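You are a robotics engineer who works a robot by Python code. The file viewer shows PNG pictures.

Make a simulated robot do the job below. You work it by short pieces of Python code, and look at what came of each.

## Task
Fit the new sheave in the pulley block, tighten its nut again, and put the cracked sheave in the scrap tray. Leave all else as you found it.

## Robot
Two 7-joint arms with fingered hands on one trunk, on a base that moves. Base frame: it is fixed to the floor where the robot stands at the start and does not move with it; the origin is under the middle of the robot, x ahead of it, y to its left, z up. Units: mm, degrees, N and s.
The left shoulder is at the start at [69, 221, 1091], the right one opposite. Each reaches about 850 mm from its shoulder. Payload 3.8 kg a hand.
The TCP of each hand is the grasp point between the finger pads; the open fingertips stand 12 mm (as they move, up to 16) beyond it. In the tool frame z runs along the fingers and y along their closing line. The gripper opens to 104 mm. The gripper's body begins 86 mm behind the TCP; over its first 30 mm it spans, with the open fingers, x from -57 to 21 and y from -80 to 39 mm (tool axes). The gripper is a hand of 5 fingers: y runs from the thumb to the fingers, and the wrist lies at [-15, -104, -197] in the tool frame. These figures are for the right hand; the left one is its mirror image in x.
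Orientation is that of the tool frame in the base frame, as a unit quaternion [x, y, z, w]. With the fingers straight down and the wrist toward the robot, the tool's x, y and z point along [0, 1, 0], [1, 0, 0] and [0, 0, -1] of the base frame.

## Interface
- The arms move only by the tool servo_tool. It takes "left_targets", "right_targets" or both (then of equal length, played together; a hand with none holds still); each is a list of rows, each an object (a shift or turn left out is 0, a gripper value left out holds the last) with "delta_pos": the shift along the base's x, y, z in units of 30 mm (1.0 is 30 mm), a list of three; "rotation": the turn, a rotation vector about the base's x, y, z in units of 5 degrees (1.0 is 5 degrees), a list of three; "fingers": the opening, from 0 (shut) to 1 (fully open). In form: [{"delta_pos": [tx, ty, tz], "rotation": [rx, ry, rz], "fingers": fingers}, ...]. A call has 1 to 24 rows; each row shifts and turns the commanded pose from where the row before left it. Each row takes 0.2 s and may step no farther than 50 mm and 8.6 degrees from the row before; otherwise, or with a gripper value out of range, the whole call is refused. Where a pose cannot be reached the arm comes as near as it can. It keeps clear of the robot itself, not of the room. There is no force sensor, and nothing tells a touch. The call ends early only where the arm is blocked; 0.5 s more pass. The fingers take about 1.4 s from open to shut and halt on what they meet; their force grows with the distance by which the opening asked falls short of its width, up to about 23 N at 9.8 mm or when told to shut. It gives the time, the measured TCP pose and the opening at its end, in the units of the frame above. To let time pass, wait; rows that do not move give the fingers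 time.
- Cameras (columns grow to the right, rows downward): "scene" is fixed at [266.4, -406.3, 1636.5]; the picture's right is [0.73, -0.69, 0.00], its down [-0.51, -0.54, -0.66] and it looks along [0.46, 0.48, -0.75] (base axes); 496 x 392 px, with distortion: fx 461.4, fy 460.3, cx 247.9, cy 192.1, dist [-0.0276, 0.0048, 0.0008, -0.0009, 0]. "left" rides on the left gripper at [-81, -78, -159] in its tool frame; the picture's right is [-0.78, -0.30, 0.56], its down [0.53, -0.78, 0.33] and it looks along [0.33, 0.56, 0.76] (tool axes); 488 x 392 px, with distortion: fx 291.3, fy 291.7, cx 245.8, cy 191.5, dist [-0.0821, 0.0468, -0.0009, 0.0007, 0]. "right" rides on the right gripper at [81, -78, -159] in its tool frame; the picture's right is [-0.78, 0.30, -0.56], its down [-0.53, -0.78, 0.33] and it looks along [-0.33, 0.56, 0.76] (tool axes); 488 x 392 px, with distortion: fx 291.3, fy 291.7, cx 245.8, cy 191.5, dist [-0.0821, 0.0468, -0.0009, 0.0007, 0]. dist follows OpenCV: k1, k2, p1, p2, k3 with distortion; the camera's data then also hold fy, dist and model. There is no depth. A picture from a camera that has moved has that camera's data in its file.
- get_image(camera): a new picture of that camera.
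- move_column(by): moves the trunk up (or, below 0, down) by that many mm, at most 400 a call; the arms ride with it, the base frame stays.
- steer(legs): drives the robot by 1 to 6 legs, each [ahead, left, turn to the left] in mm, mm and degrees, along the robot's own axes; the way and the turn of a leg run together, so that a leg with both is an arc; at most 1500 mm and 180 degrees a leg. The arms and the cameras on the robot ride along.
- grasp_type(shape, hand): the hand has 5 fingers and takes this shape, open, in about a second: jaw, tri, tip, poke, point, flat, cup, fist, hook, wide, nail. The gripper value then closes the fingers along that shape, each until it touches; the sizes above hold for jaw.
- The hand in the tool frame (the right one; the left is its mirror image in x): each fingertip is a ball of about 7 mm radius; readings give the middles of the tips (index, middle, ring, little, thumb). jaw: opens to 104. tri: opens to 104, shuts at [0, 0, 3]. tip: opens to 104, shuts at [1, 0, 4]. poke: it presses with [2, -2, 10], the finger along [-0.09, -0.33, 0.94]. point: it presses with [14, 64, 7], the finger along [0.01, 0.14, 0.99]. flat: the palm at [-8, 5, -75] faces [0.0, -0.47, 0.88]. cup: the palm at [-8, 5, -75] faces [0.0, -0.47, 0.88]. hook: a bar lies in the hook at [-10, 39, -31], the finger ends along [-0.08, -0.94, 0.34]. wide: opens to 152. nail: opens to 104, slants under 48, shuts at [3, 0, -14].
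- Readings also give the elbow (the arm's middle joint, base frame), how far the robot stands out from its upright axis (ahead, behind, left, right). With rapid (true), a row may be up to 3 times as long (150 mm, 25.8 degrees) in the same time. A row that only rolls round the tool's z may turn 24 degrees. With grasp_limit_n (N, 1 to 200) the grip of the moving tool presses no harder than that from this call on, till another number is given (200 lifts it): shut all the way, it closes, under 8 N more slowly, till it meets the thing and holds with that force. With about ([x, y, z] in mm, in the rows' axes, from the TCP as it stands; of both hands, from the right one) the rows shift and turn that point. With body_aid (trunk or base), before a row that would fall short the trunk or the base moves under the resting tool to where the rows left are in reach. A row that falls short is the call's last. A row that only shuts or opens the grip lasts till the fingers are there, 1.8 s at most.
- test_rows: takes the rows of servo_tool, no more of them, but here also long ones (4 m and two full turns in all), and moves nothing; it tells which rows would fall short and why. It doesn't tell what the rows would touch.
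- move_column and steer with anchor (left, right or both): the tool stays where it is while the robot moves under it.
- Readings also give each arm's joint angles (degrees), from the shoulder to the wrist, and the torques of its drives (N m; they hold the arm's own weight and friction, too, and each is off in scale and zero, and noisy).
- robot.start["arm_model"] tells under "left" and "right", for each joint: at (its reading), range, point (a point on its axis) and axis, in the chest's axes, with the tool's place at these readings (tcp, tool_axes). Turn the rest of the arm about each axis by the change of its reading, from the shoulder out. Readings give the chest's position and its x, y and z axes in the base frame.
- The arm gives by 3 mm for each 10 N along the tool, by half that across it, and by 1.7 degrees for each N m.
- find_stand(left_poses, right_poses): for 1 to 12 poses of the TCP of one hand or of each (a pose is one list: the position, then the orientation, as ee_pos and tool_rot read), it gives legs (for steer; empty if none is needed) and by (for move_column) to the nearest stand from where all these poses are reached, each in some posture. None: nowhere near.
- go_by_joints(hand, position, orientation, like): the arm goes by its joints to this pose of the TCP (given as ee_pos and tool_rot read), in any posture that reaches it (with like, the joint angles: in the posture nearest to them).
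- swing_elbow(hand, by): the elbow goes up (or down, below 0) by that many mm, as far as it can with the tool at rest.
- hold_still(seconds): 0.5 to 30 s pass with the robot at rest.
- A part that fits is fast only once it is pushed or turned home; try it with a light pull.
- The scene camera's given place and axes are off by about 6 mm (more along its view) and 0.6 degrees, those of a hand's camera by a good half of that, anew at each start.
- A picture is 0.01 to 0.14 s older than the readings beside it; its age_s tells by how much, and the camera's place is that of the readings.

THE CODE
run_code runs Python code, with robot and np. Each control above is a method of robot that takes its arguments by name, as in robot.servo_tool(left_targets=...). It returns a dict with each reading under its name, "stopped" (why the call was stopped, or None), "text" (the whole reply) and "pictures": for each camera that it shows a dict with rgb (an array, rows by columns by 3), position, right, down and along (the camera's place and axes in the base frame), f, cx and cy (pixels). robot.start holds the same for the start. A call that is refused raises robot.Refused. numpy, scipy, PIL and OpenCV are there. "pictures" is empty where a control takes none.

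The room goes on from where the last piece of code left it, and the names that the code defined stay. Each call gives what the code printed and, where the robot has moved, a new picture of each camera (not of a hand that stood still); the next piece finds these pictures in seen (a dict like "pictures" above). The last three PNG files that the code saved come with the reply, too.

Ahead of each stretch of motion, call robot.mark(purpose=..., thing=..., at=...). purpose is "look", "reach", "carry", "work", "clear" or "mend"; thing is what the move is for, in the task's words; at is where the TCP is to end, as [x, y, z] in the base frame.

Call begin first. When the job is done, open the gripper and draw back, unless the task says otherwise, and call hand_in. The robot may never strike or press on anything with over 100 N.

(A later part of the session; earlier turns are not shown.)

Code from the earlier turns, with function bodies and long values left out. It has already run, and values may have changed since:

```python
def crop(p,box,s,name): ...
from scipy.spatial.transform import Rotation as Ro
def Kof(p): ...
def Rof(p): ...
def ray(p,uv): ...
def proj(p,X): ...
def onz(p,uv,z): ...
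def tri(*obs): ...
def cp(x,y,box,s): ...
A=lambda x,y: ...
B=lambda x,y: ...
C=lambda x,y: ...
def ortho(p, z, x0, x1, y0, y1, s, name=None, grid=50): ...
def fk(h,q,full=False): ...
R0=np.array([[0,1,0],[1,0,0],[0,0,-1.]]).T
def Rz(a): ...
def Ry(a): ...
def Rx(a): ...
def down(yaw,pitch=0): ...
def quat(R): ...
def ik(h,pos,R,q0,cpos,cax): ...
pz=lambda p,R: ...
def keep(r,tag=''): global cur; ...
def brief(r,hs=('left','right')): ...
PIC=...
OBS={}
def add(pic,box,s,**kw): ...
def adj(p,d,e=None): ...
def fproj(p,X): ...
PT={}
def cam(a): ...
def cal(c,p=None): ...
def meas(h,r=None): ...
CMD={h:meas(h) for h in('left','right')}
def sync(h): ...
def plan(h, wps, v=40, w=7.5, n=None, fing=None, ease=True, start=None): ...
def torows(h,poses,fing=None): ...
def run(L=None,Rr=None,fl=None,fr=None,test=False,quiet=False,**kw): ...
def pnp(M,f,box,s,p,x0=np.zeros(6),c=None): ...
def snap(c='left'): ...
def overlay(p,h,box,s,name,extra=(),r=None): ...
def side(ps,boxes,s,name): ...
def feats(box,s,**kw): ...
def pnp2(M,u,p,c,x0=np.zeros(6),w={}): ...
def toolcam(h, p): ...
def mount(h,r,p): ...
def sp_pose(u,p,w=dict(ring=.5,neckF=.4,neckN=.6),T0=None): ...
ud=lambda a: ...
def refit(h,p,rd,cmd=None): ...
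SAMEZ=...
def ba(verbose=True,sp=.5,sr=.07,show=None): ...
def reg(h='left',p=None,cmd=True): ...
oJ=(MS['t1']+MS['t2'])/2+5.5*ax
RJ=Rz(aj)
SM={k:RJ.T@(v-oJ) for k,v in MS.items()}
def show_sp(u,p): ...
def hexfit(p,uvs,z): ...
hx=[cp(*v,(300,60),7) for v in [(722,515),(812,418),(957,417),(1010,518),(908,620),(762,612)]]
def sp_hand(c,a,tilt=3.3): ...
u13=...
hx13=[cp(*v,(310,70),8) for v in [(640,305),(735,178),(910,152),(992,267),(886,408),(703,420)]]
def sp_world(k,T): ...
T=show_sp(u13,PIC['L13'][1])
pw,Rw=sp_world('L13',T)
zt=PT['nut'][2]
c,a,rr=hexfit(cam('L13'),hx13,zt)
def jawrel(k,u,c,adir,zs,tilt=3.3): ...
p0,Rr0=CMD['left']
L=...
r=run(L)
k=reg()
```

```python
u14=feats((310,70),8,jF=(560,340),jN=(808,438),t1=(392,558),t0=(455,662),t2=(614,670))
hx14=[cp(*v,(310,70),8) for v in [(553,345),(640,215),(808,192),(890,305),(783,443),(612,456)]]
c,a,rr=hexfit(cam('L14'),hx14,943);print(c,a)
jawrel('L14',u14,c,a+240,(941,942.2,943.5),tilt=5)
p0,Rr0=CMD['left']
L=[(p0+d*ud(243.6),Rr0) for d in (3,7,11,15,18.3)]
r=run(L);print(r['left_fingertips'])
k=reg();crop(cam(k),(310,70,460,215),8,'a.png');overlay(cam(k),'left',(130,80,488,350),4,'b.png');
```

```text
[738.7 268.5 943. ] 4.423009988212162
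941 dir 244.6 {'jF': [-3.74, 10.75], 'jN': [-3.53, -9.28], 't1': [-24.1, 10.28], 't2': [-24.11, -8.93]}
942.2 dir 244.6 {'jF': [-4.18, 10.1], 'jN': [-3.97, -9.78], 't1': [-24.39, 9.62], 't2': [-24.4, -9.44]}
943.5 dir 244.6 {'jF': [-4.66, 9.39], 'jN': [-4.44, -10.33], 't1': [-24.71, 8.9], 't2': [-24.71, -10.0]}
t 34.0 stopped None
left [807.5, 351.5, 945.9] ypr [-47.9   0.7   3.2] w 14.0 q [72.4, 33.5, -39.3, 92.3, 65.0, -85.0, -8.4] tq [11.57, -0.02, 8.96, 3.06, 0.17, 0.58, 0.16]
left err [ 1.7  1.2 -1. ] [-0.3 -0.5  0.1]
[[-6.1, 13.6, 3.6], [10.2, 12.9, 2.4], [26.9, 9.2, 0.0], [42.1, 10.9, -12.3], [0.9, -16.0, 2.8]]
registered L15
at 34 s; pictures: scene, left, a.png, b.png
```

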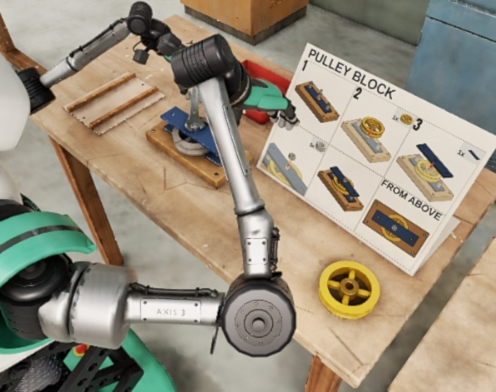

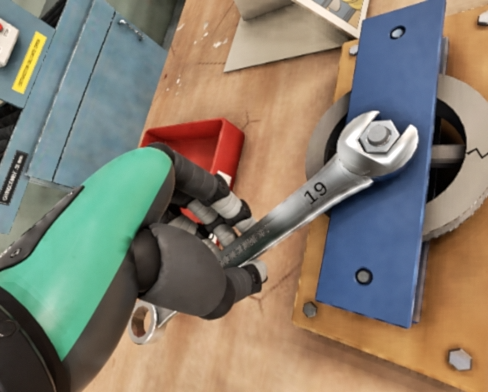

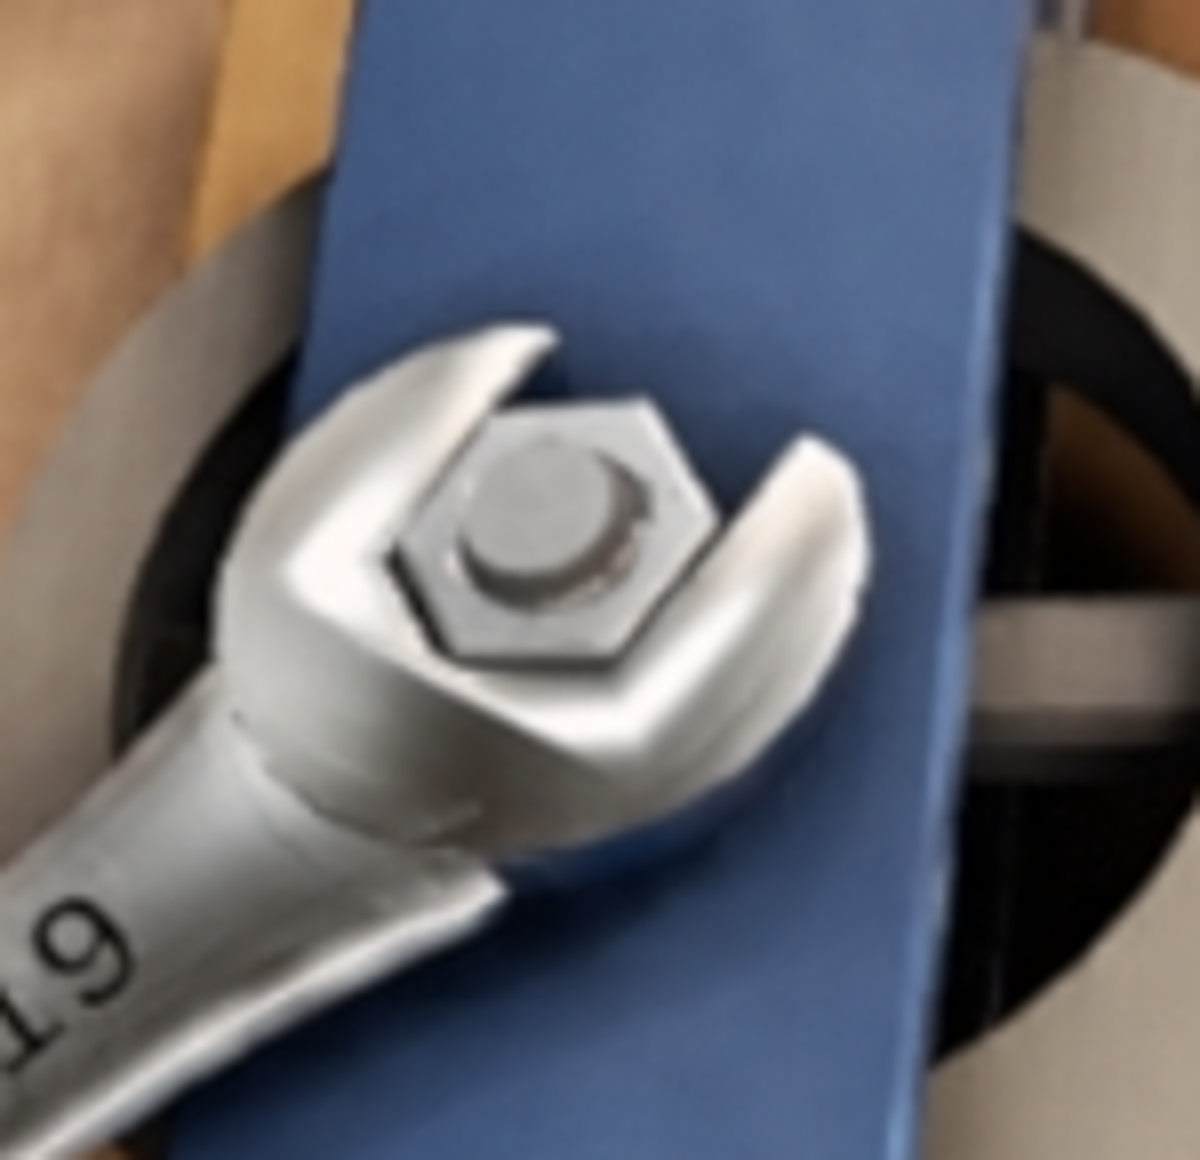

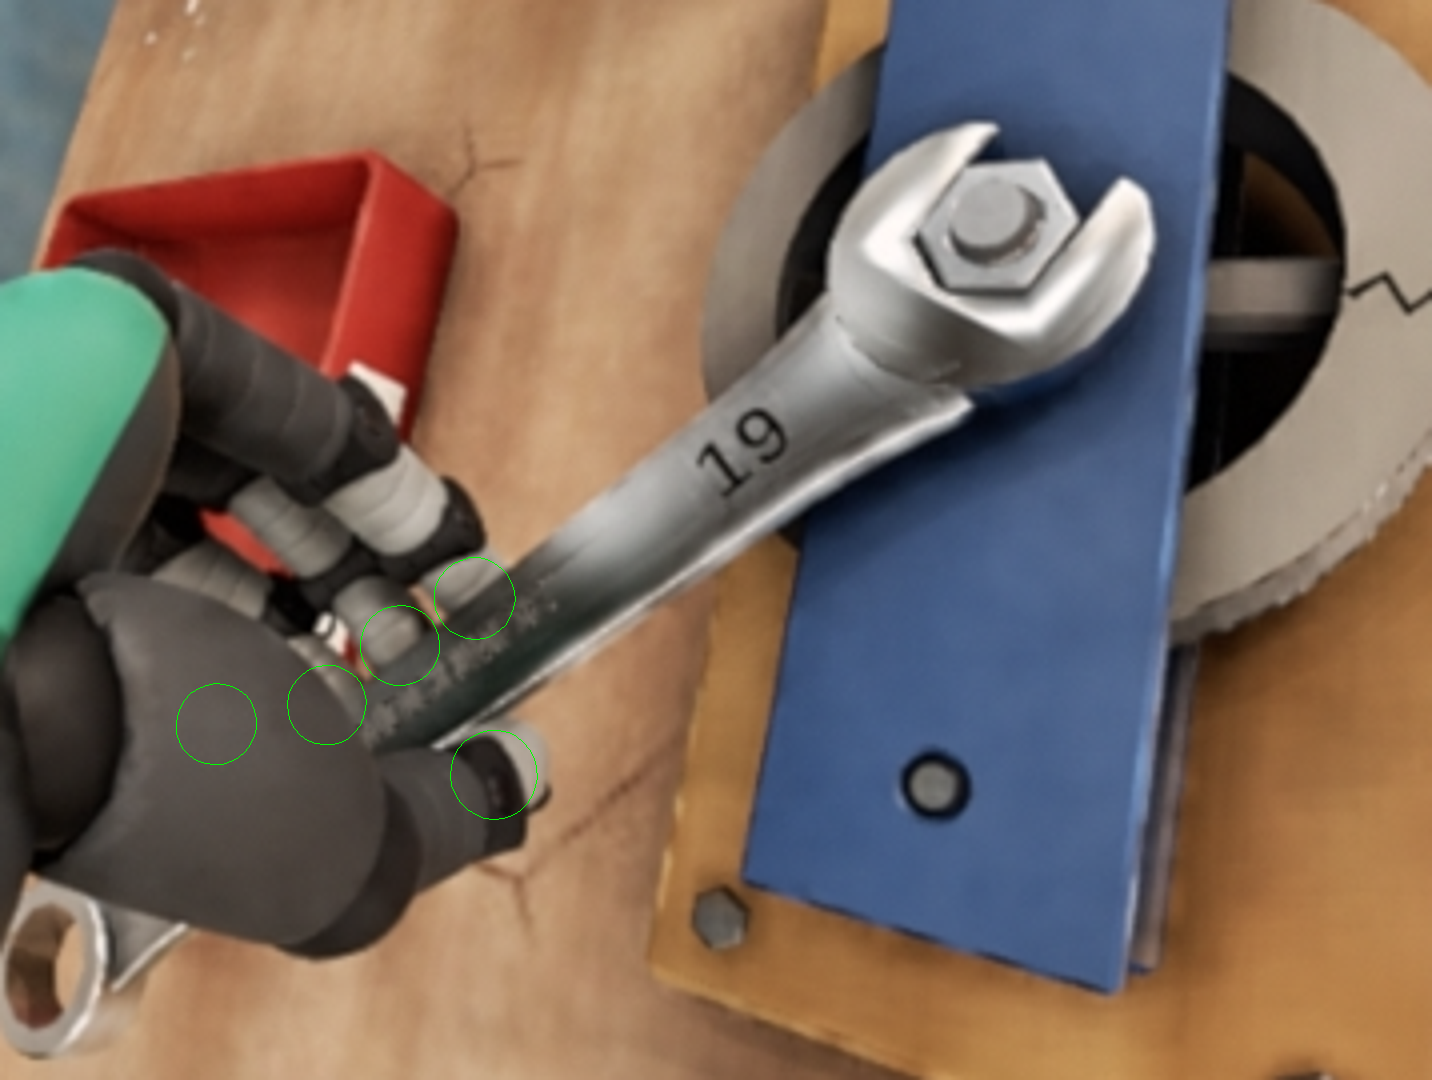

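```python
AX=np.array([738.4,268.7,0])
def arc(h,degs,c=None,dz=0.,start=None):
    c=AX if c is None else c
    p0,R_=CMD[h] if start is None else start;out=[]
    for d in degs:
        v=p0-c;out.append((c+Rz(d)@v+[0,0,dz*d/360],Rz(d)@R_))
    return out
ENG=CMD['left']
def force(h,r,base):
    # rough outer force on the TCP from the change of the joint torques
    q=np.array(r[h+'_joint angles']);Rc=np.array(r['chest axes']).T;J=np.zeros((3,7));T0=fk(h,q)[0]
    for i in range(7):
        d=q.copy();d[i]+=.1;J[:,i]=Rc@(fk(h,d)[0]-T0)/np.radians(.1)/1000
    w=np.array([.3,.3,.3,.3,1,1,1])*np.array([1,1,1,1.5,2,2,2])
    return np.linalg.lstsq((J*w).T,w*(np.array(r[h+'_joint torques'])-np.array(base[h+'_joint torques'])),rcond=None)[0]
base=cur
robot.mark(purpose='work',thing='nut',at=arc('left',[75])[0][0].tolist())
r=run(arc('left',[2,4.5,7,9.5,12]));print(r['left_fingertips'],force('left',r,base))
k=reg();overlay(cam(k),'left',(130,80,488,350),4,'b.png');ortho(cam(k),943,700,780,230,330,10,'a.png',grid=10);
```

```text
t 35.4 stopped None
left [788.8, 361.7, 946.8] ypr [-36.    0.7   3.1] w 14.1 q [70.6, 38.1, -40.0, 101.3, 59.9, -85.9, 7.1] tq [10.77, -0.41, 9.39, 3.33, 0.3, 0.65, 0.07]
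left err [ 1.5 -0.9 -0.1] [-0.3 -0.4 -0. ]
[[-6.5, 11.3, 3.7], [10.2, 12.9, 2.4], [26.9, 9.2, 0.0], [42.1, 10.9, -12.3], [1.2, -15.5, 2.5]] [-0.  -0.7 -0.3]
registered L16
at 35 s; pictures: scene, left, b.png, a.png
```

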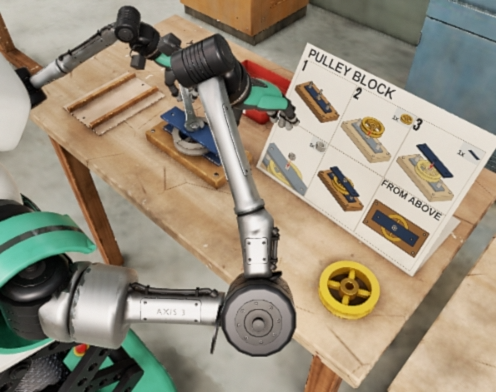

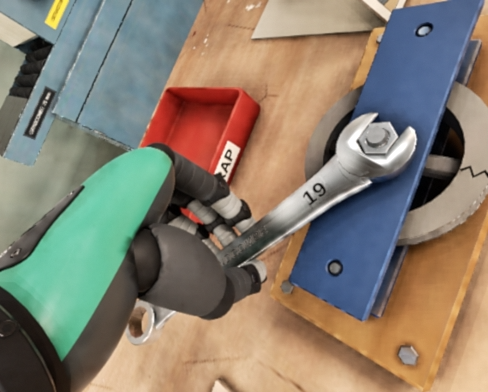

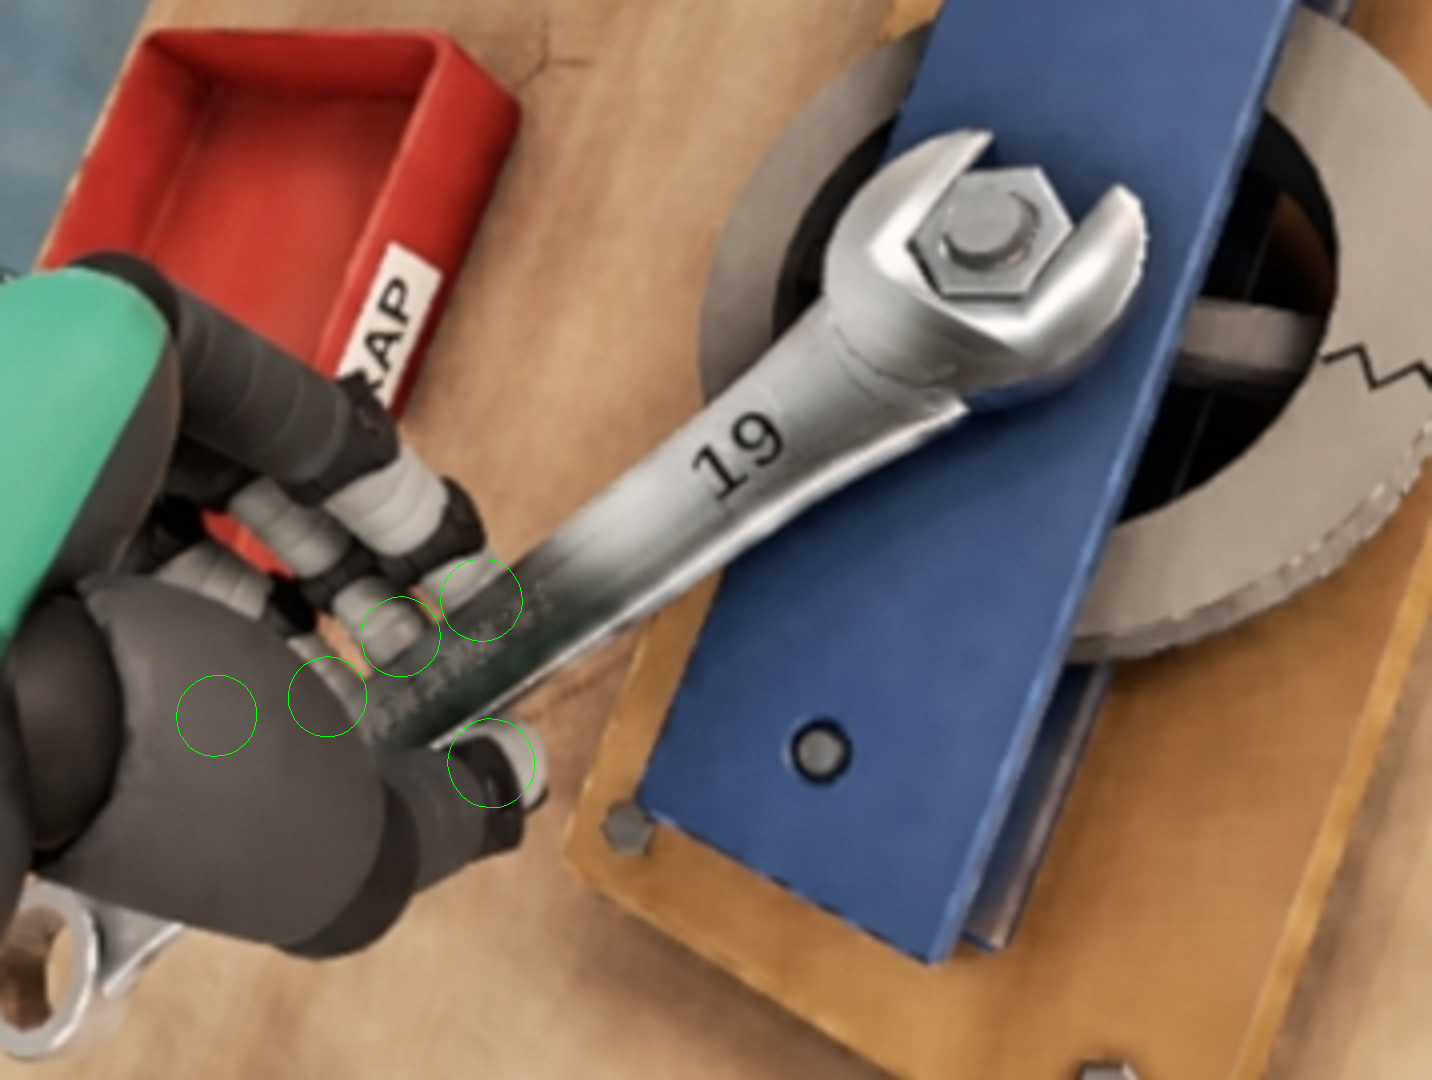

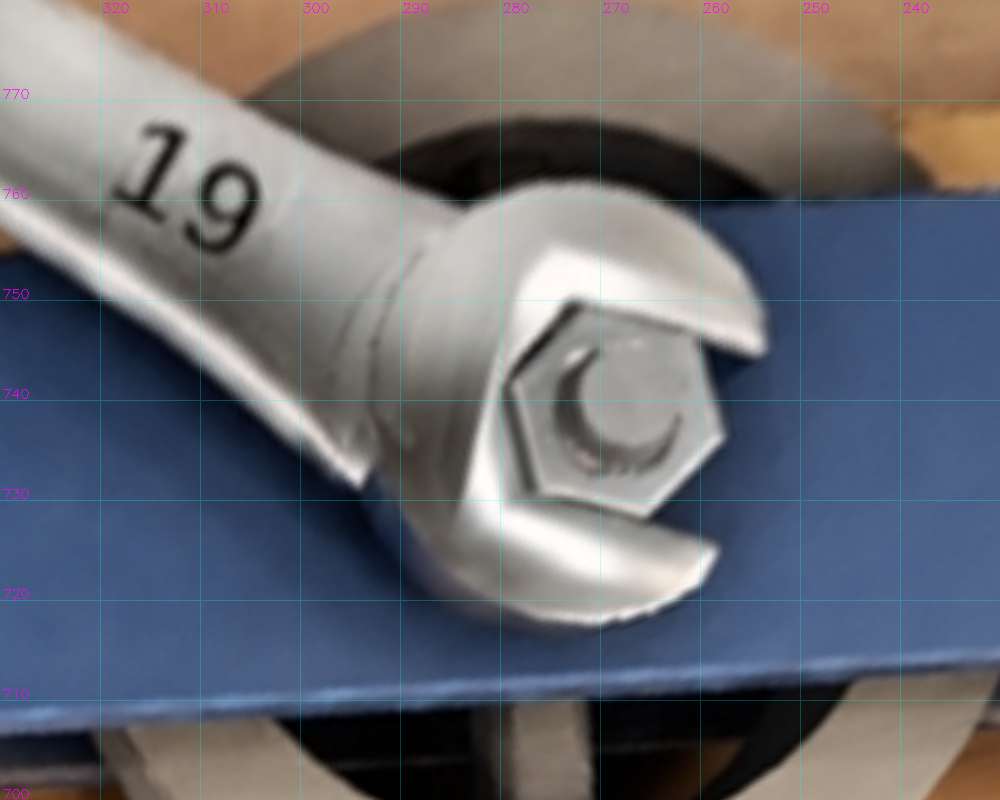

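```python
r=run(arc('left',[3,8,14,20,26,32,38,44,48],dz=2));print(r['left_fingertips'],force('left',r,base))
k=reg();overlay(cam(k),'left',(130,80,488,350),4,'b.png');ortho(cam(k),943,700,780,230,330,10,'a.png',grid=10);
```

```text
t 37.7 stopped None
left [702.3, 368.2, 946.6] ypr [12.2  0.9  2.8] w 14.0 q [71.3, 39.7, -48.1, 123.4, 40.8, -112.7, 65.6] tq [8.65, 0.43, 8.74, 1.56, -0.51, 0.07, 0.1]
left err [ 0.9  0.3 -0.5] [-0.2 -0.4  0.2]
[[-6.5, 11.3, 3.7], [11.6, 12.0, 2.1], [26.9, 9.2, 0.0], [42.1, 10.9, -12.3], [0.0, -15.1, 3.0]] [ 3.8  3.8 -4.5]
registered L17
at 38 s; pictures: scene, left, b.png, a.png
```

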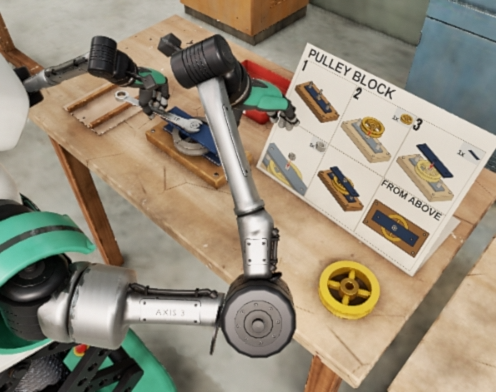

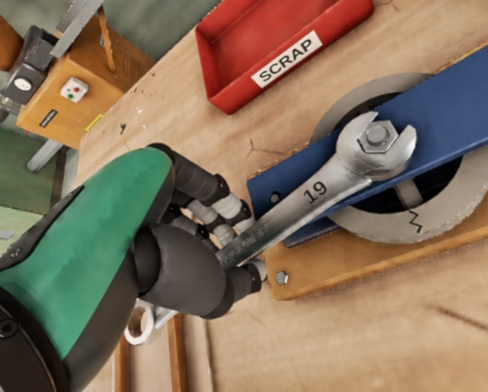

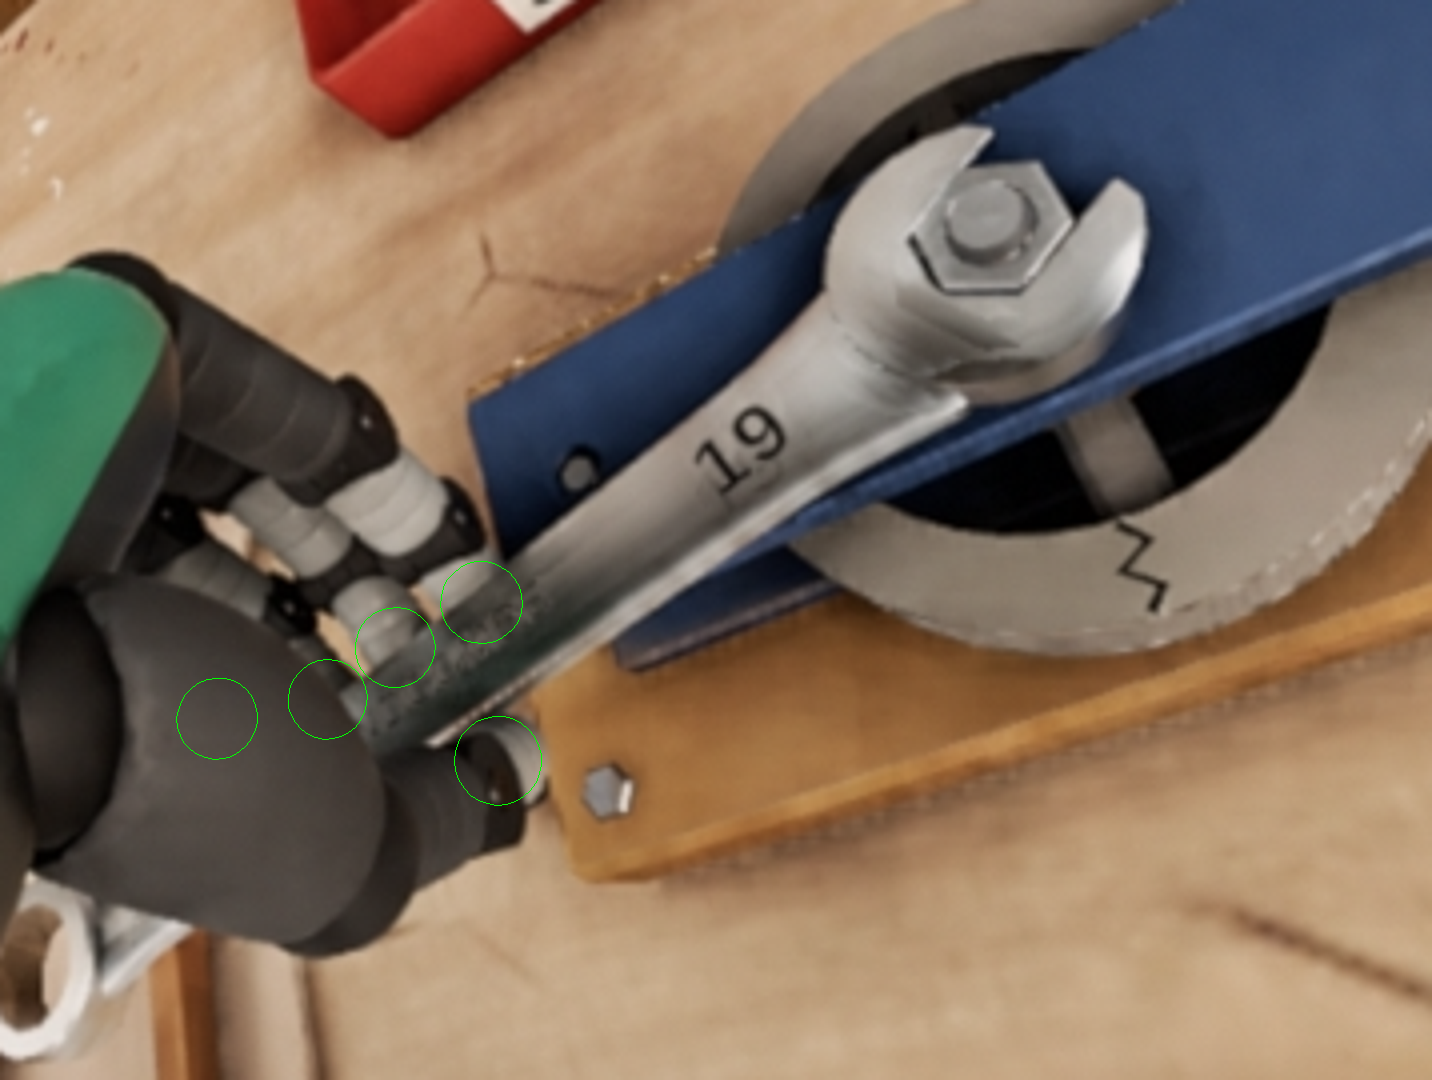

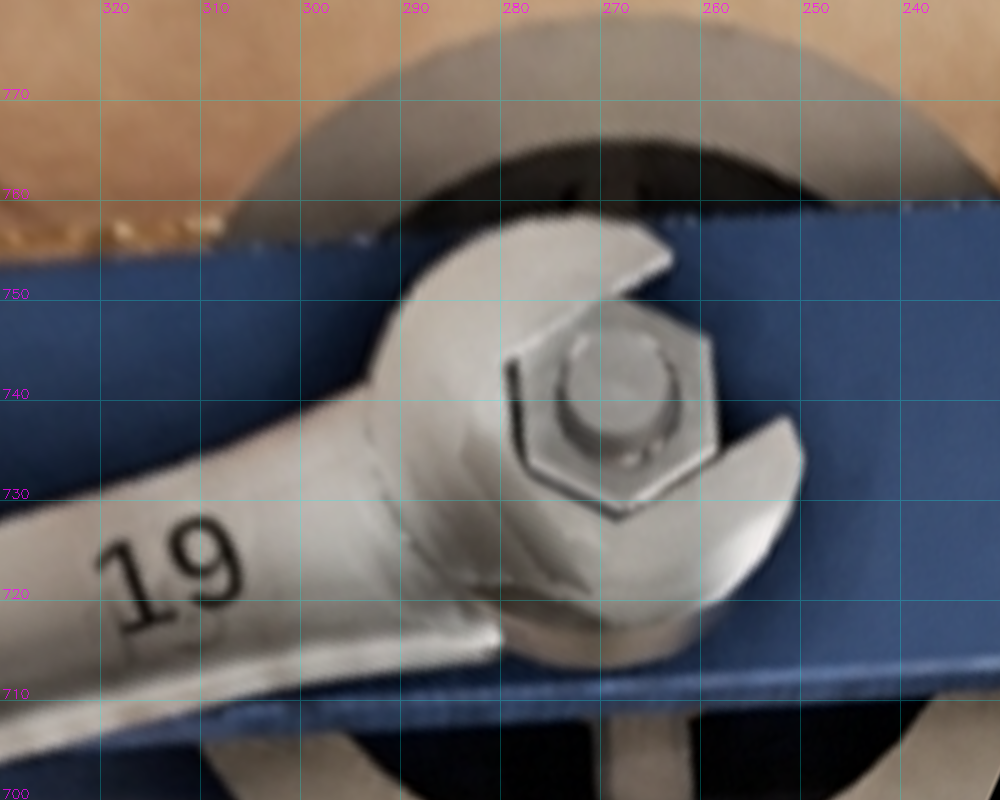

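```python
u17=feats((130,80),4,jF=(993,128),jN=(1117,178),t1=(908,237),t0=(940,291),t2=(1020,294),nine=(760,425),oneT=(707,447),oneB=(732,482),neckF=(825,291),neckN=(968,404),ring=(35,972))
def debias(T): return (T[0],T[1]@Rx(1.4)@Ry(-1.2))
T=show_sp(u17,PIC['L17'][1]);SP=debias(T)
HOME_SP=np.array([762.6,480.5,882.]);HOME_A=289.5
tgt=sp_hand(HOME_SP+[0,0,7],HOME_A,0);print(tgt[0],Ro.from_matrix(tgt[1]@R0.T).as_euler('ZYX',degrees=True))
robot.mark(purpose='carry',thing='spanner',at=(tgt[0]-[0,0,7]).tolist())
p0,Rr0=CMD['left'];b=-ud(303.7)
L=[(p0+d*b+[0,0,z],Rr0) for d,z in((3,0),(9,.3),(17,1),(26,4))]
L+=plan('left',[(p0+45*b+[0,10,14],Rr0),([735,530,955],tgt[1]),(tgt[0]+[0,-5,25],tgt[1]),tgt],v=24,w=5,start=L[-1])
r=run(L);print(r['left_fingertips'])
k=reg();overlay(cam(k),'left',(130,80,488,350),4,'b.png');ortho(cam(k),893,700,820,440,720,4.8,'a.png',grid=10);
```

```text
[-103.9   15.1    2.2] [-66.9   2.8  -0.1] maxres 0.9
[753.3 585.4 888.1] [-3.6  0.6 -2. ]
t 41.5 stopped None
left [754.5, 585.7, 888.2] ypr [-3.5  0.8 -1.8] w 0.1 q [60.4, 78.0, -45.1, 107.3, 70.6, -62.1, 25.3] tq [7.1, 5.01, 12.04, 1.49, -0.32, 0.5, 0.1]
left err [1.2 0.3 0.1] [0.2 0.2 0.1]
[[-5.1, 3.6, 3.7], [11.3, 6.5, 3.1], [26.6, 9.1, -0.7], [42.7, 7.9, -12.3], [-0.4, -4.8, 2.1]]
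registered L18
at 42 s; pictures: scene, left, b.png, a.png
```

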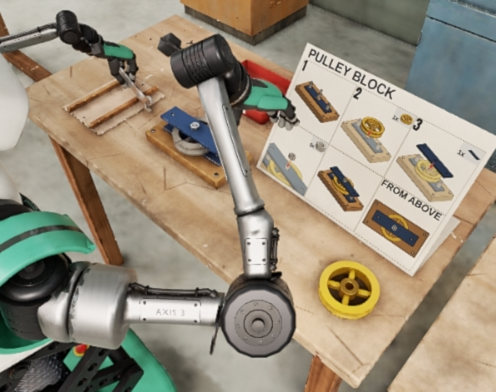

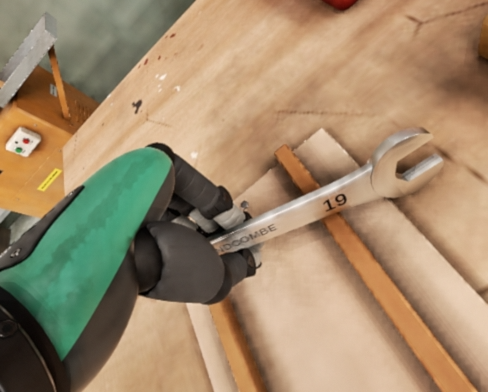

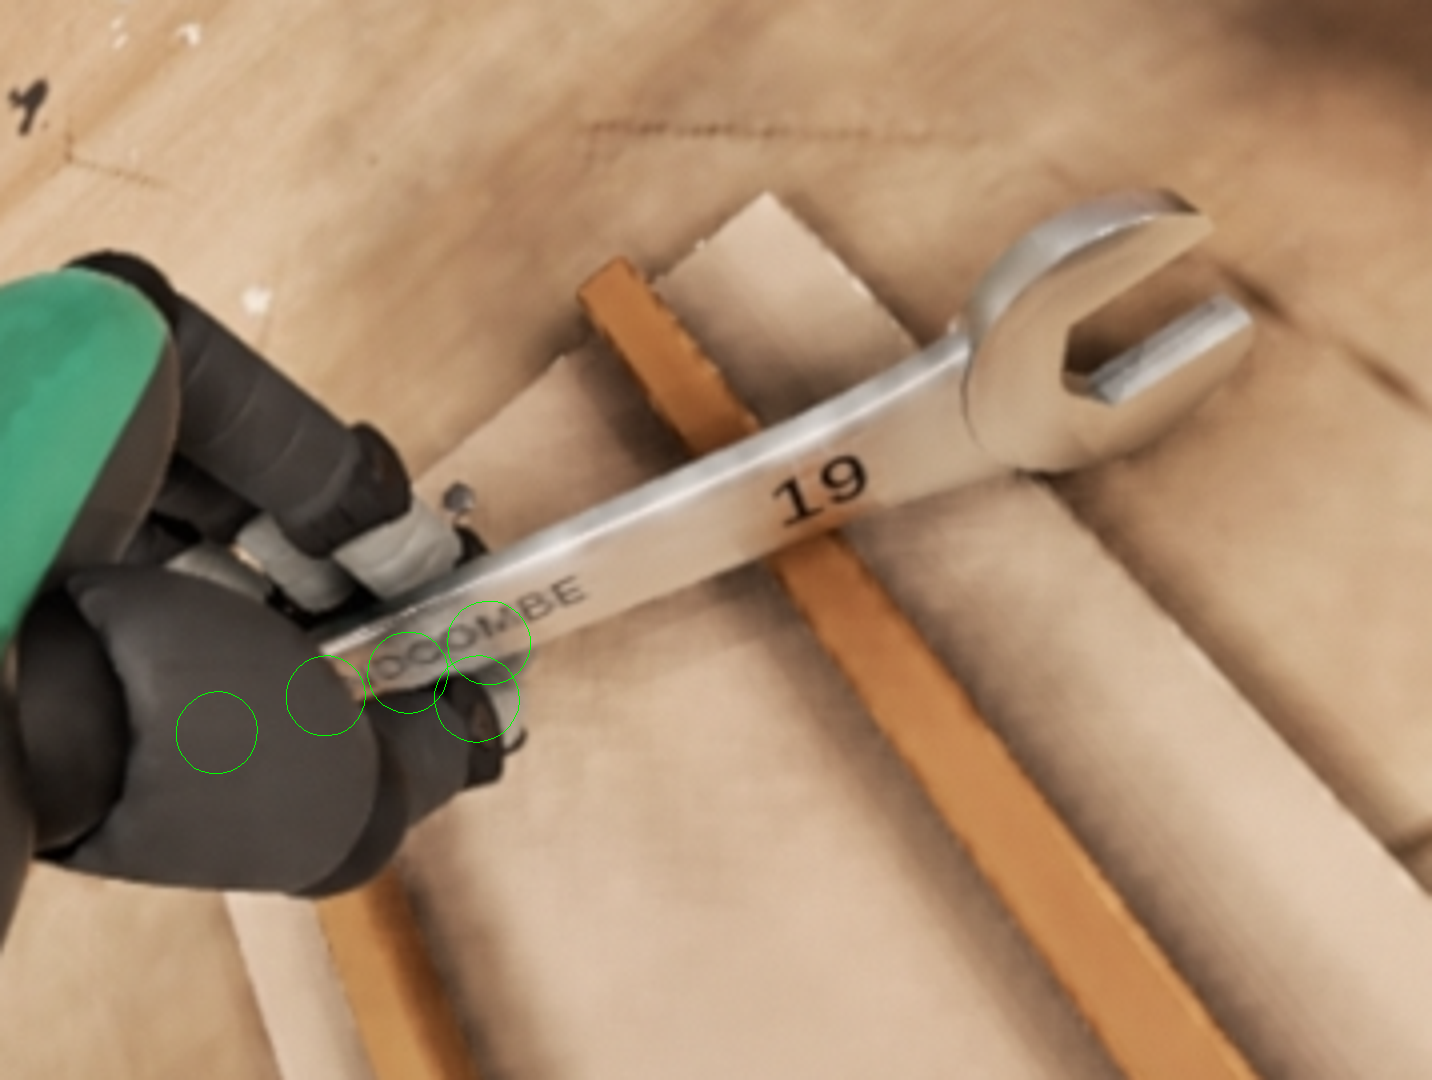

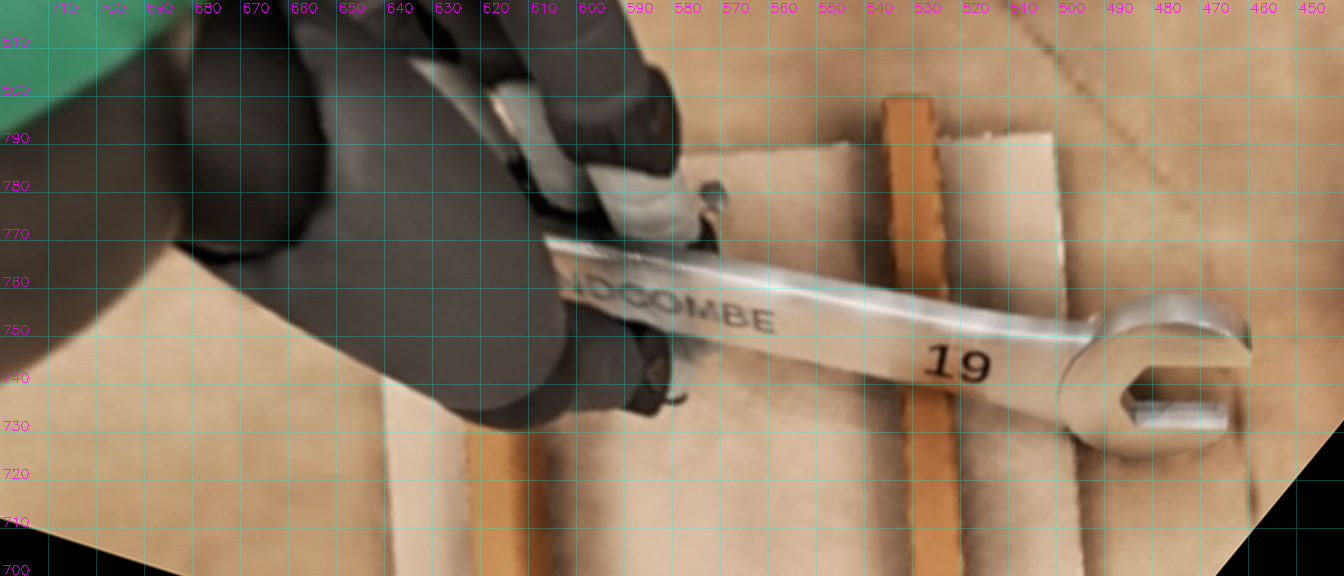

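```python
f18=feats((130,80),4,jF=(1213,226),jN=(1253,322),t1=(1068,328),t2=(1112,405),oneB=(806,511),nine=(845,470))
Mx=dict(SM);Mx['E']=RJ.T@(np.array([772.0,563.5,884.3])-oJ)
c=cam('L18');R_=Ry(-75)@Rz(280);t_=np.array([742,480,890.])
M={k:R_@v+t_ for k,v in SM.items()}
x,e=pnp2(M,f18,c,t_);R_=Ro.from_rotvec(np.radians(x[3:])).as_matrix()@R_;t_=t_+x[:3]
hd=np.array([-197.1,52.4,0]);hd/=np.linalg.norm(hd)
print(t_,'normal',np.round(R_[:,2],2).tolist(),'handle dir',np.round(R_@hd,2).tolist(),t_+R_@hd*53,t_+R_@hd*105,e)
crop(seen['scene'],(60,35,180,135),10,'b.png')
```

```text
[744.8 474.5 881.3] normal [-0.94, 0.03, 0.33] handle dir [0.09, 0.98, 0.18] [749.7 526.4 890.9] [754.5 577.3 900.3] {'jF': [-0.5, 0.7], 'jN': [-0.2, -0.8], 't1': [1.1, 0.0], 't2': [1.2, 0.2], 'oneB': [-0.7, 0.3], 'nine': [0.0, -0.9]}
at 42 s; pictures: b.png
```

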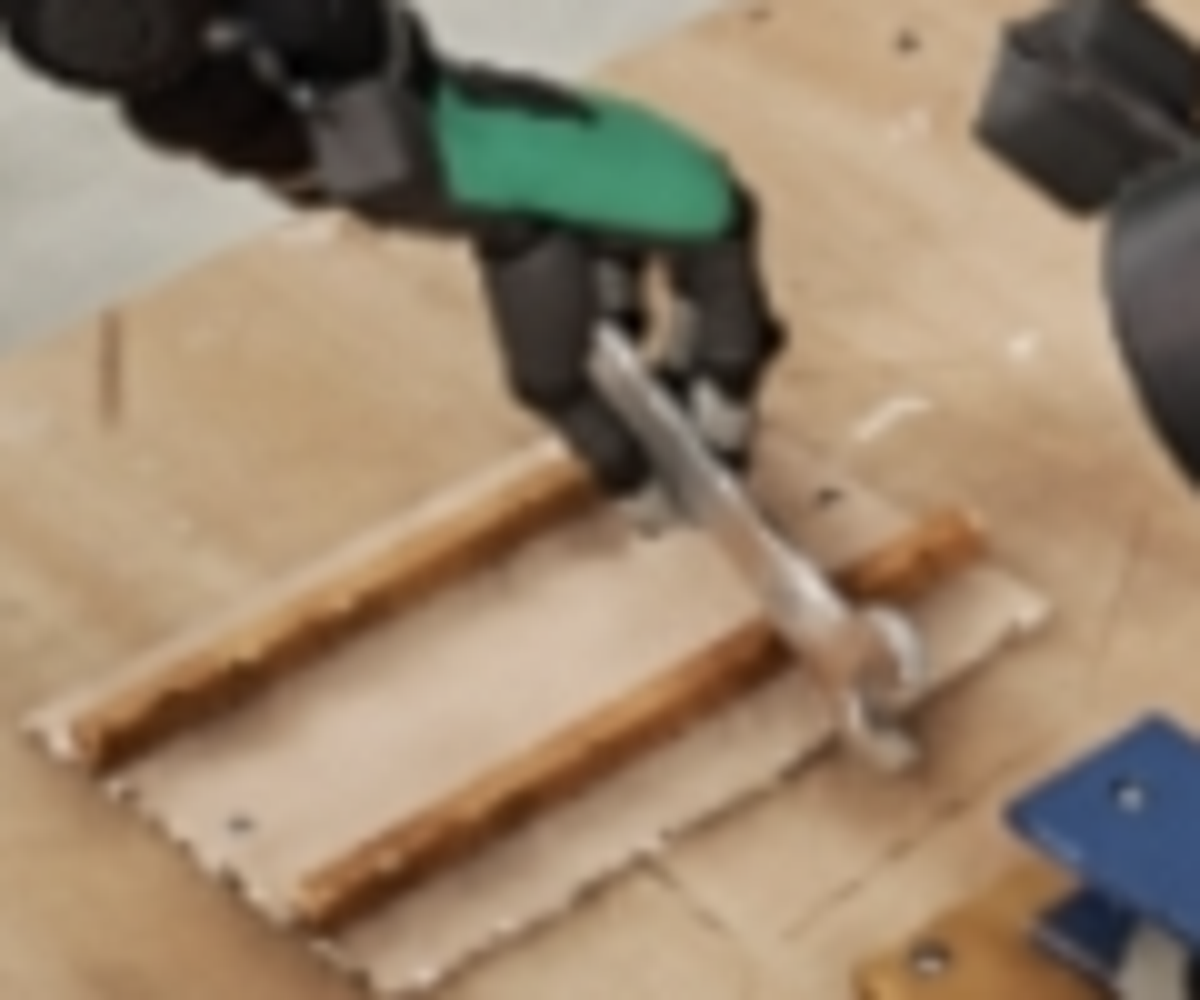

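```python
robot.mark(purpose='mend',thing='spanner',at=[755,585,890])
L=[]
p0,Rr0=CMD['left'];pe=np.array([742.5,585.4,885.5]);Re=down(3.5)
L=[(a,b,0.0) for a,b in plan('left',[(pe,Re)],n=4,ease=False)]
L+=[(pe+np.array([12*t,0.7*t,4*t]),Re,0.32*t) for t in np.linspace(.125,1,8)]
r=run(L);print(r['left_fingertips'])
k=reg();overlay(cam(k),'left',(130,80,488,350),4,'b.png');ortho(cam(k),897,700,820,440,720,4.8,'a.png',grid=10);
```

```text
t 44.3 stopped None
left [755.2, 586.2, 890.1] ypr [ 3.2 -0.2  0.1] w 32.7 q [60.5, 77.1, -45.4, 109.9, 62.6, -65.4, 35.5] tq [6.57, 4.21, 11.54, 1.75, -0.43, 0.38, 0.11]
left err [0.7 0.1 0.6] [ 0.1 -0.2 -0.3]
[[-6.3, 23.2, 4.6], [11.2, 24.4, 3.8], [27.5, 24.4, 0.1], [41.9, 26.3, -12.8], [0.0, -23.9, 3.0]]
registered L19
at 44 s; pictures: scene, left, b.png, a.png
```

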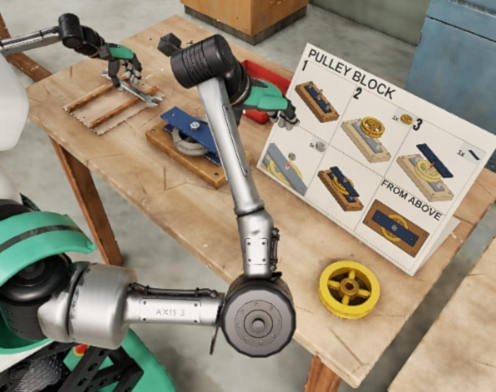

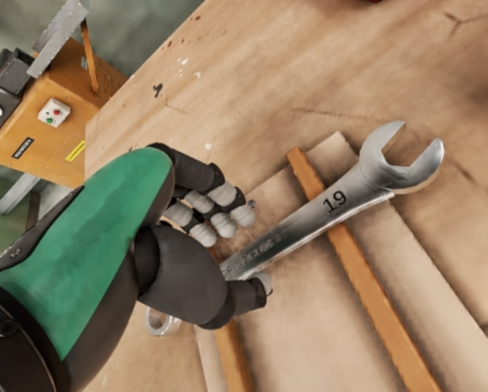

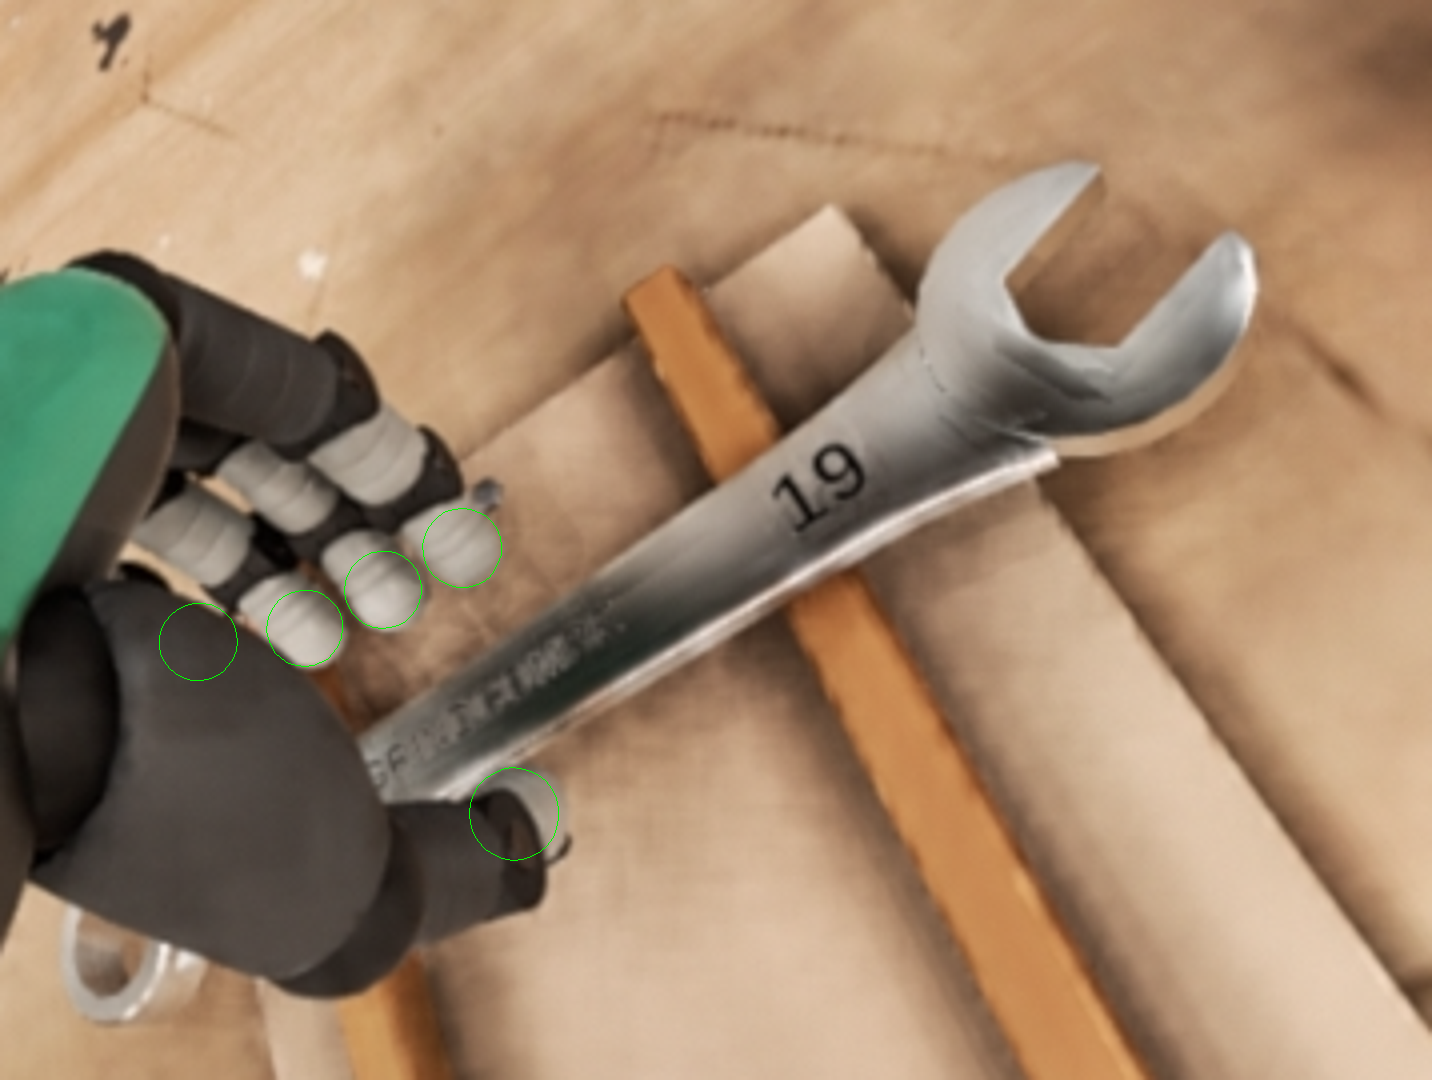

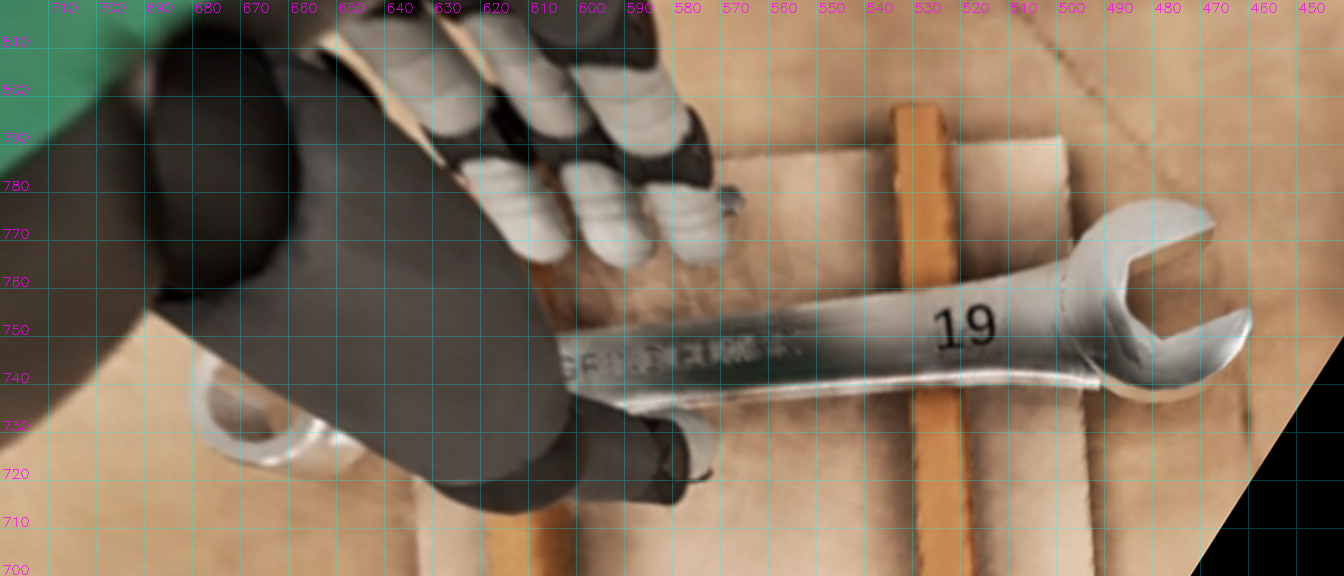

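```python
u19=feats((130,80),4,jF=(1102,167),jN=(1231,230),t1=(1004,280),t0=(1043,340),t2=(1120,346),nine=(838,460),oneT=(782,482),oneB=(810,520),neckF=(914,328),neckN=(1060,460),ring=(116,955))
T=show_sp(u19,PIC['L19'][1]);pw,Rw=sp_world('L19',T);print(pw,Ro.from_matrix(Rw).as_euler('ZYX',degrees=True))
print({n:onz(cam('L19'),u19[n],886) for n in('jF','jN','t1','t2')})
N0=np.array([738.4,268.7,946.])
for lo,hi in((-100,100),(-130,70)):
    L=[(np.array([750,500,990.]),down(-30)),(N0+[0,0,30],down(lo*.7)),(N0,down(lo))]+[(N0,down(a)) for a in np.arange(lo+10,hi+1,10)]
    print(lo,robot.test_rows(left_targets=torows('left',L[:24]))['text'])
```

```text
[-111.1    2.5    6.4] [-71.1   0.4  -1.4] maxres 1.0
[764.1 475.  883.2] [-67.8   0.4  -1.2]
{'jF': array([779.6, 464.4, 886. ]), 'jN': array([761.1, 457. , 886. ]), 't1': array([771.6, 483.7, 886. ]), 't2': array([753.9, 476.3, 886. ])}
-100 every row is in reach
left fingertips at the last pose, as now bent (base frame): [[741.0, 293.0, 942.0], [724.0, 291.0, 942.0], [707.0, 288.0, 946.0], [693.0, 288.0, 958.0], [743.0, 246.0, 942.0]]
-130 every row is in reach
left fingertips at the last pose, as now bent (base frame): [[753.0, 289.0, 942.0], [737.0, 296.0, 942.0], [721.0, 301.0, 946.0], [709.0, 308.0, 958.0], [731.0, 247.0, 942.0]]
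at 44 s; pictures: scene
```

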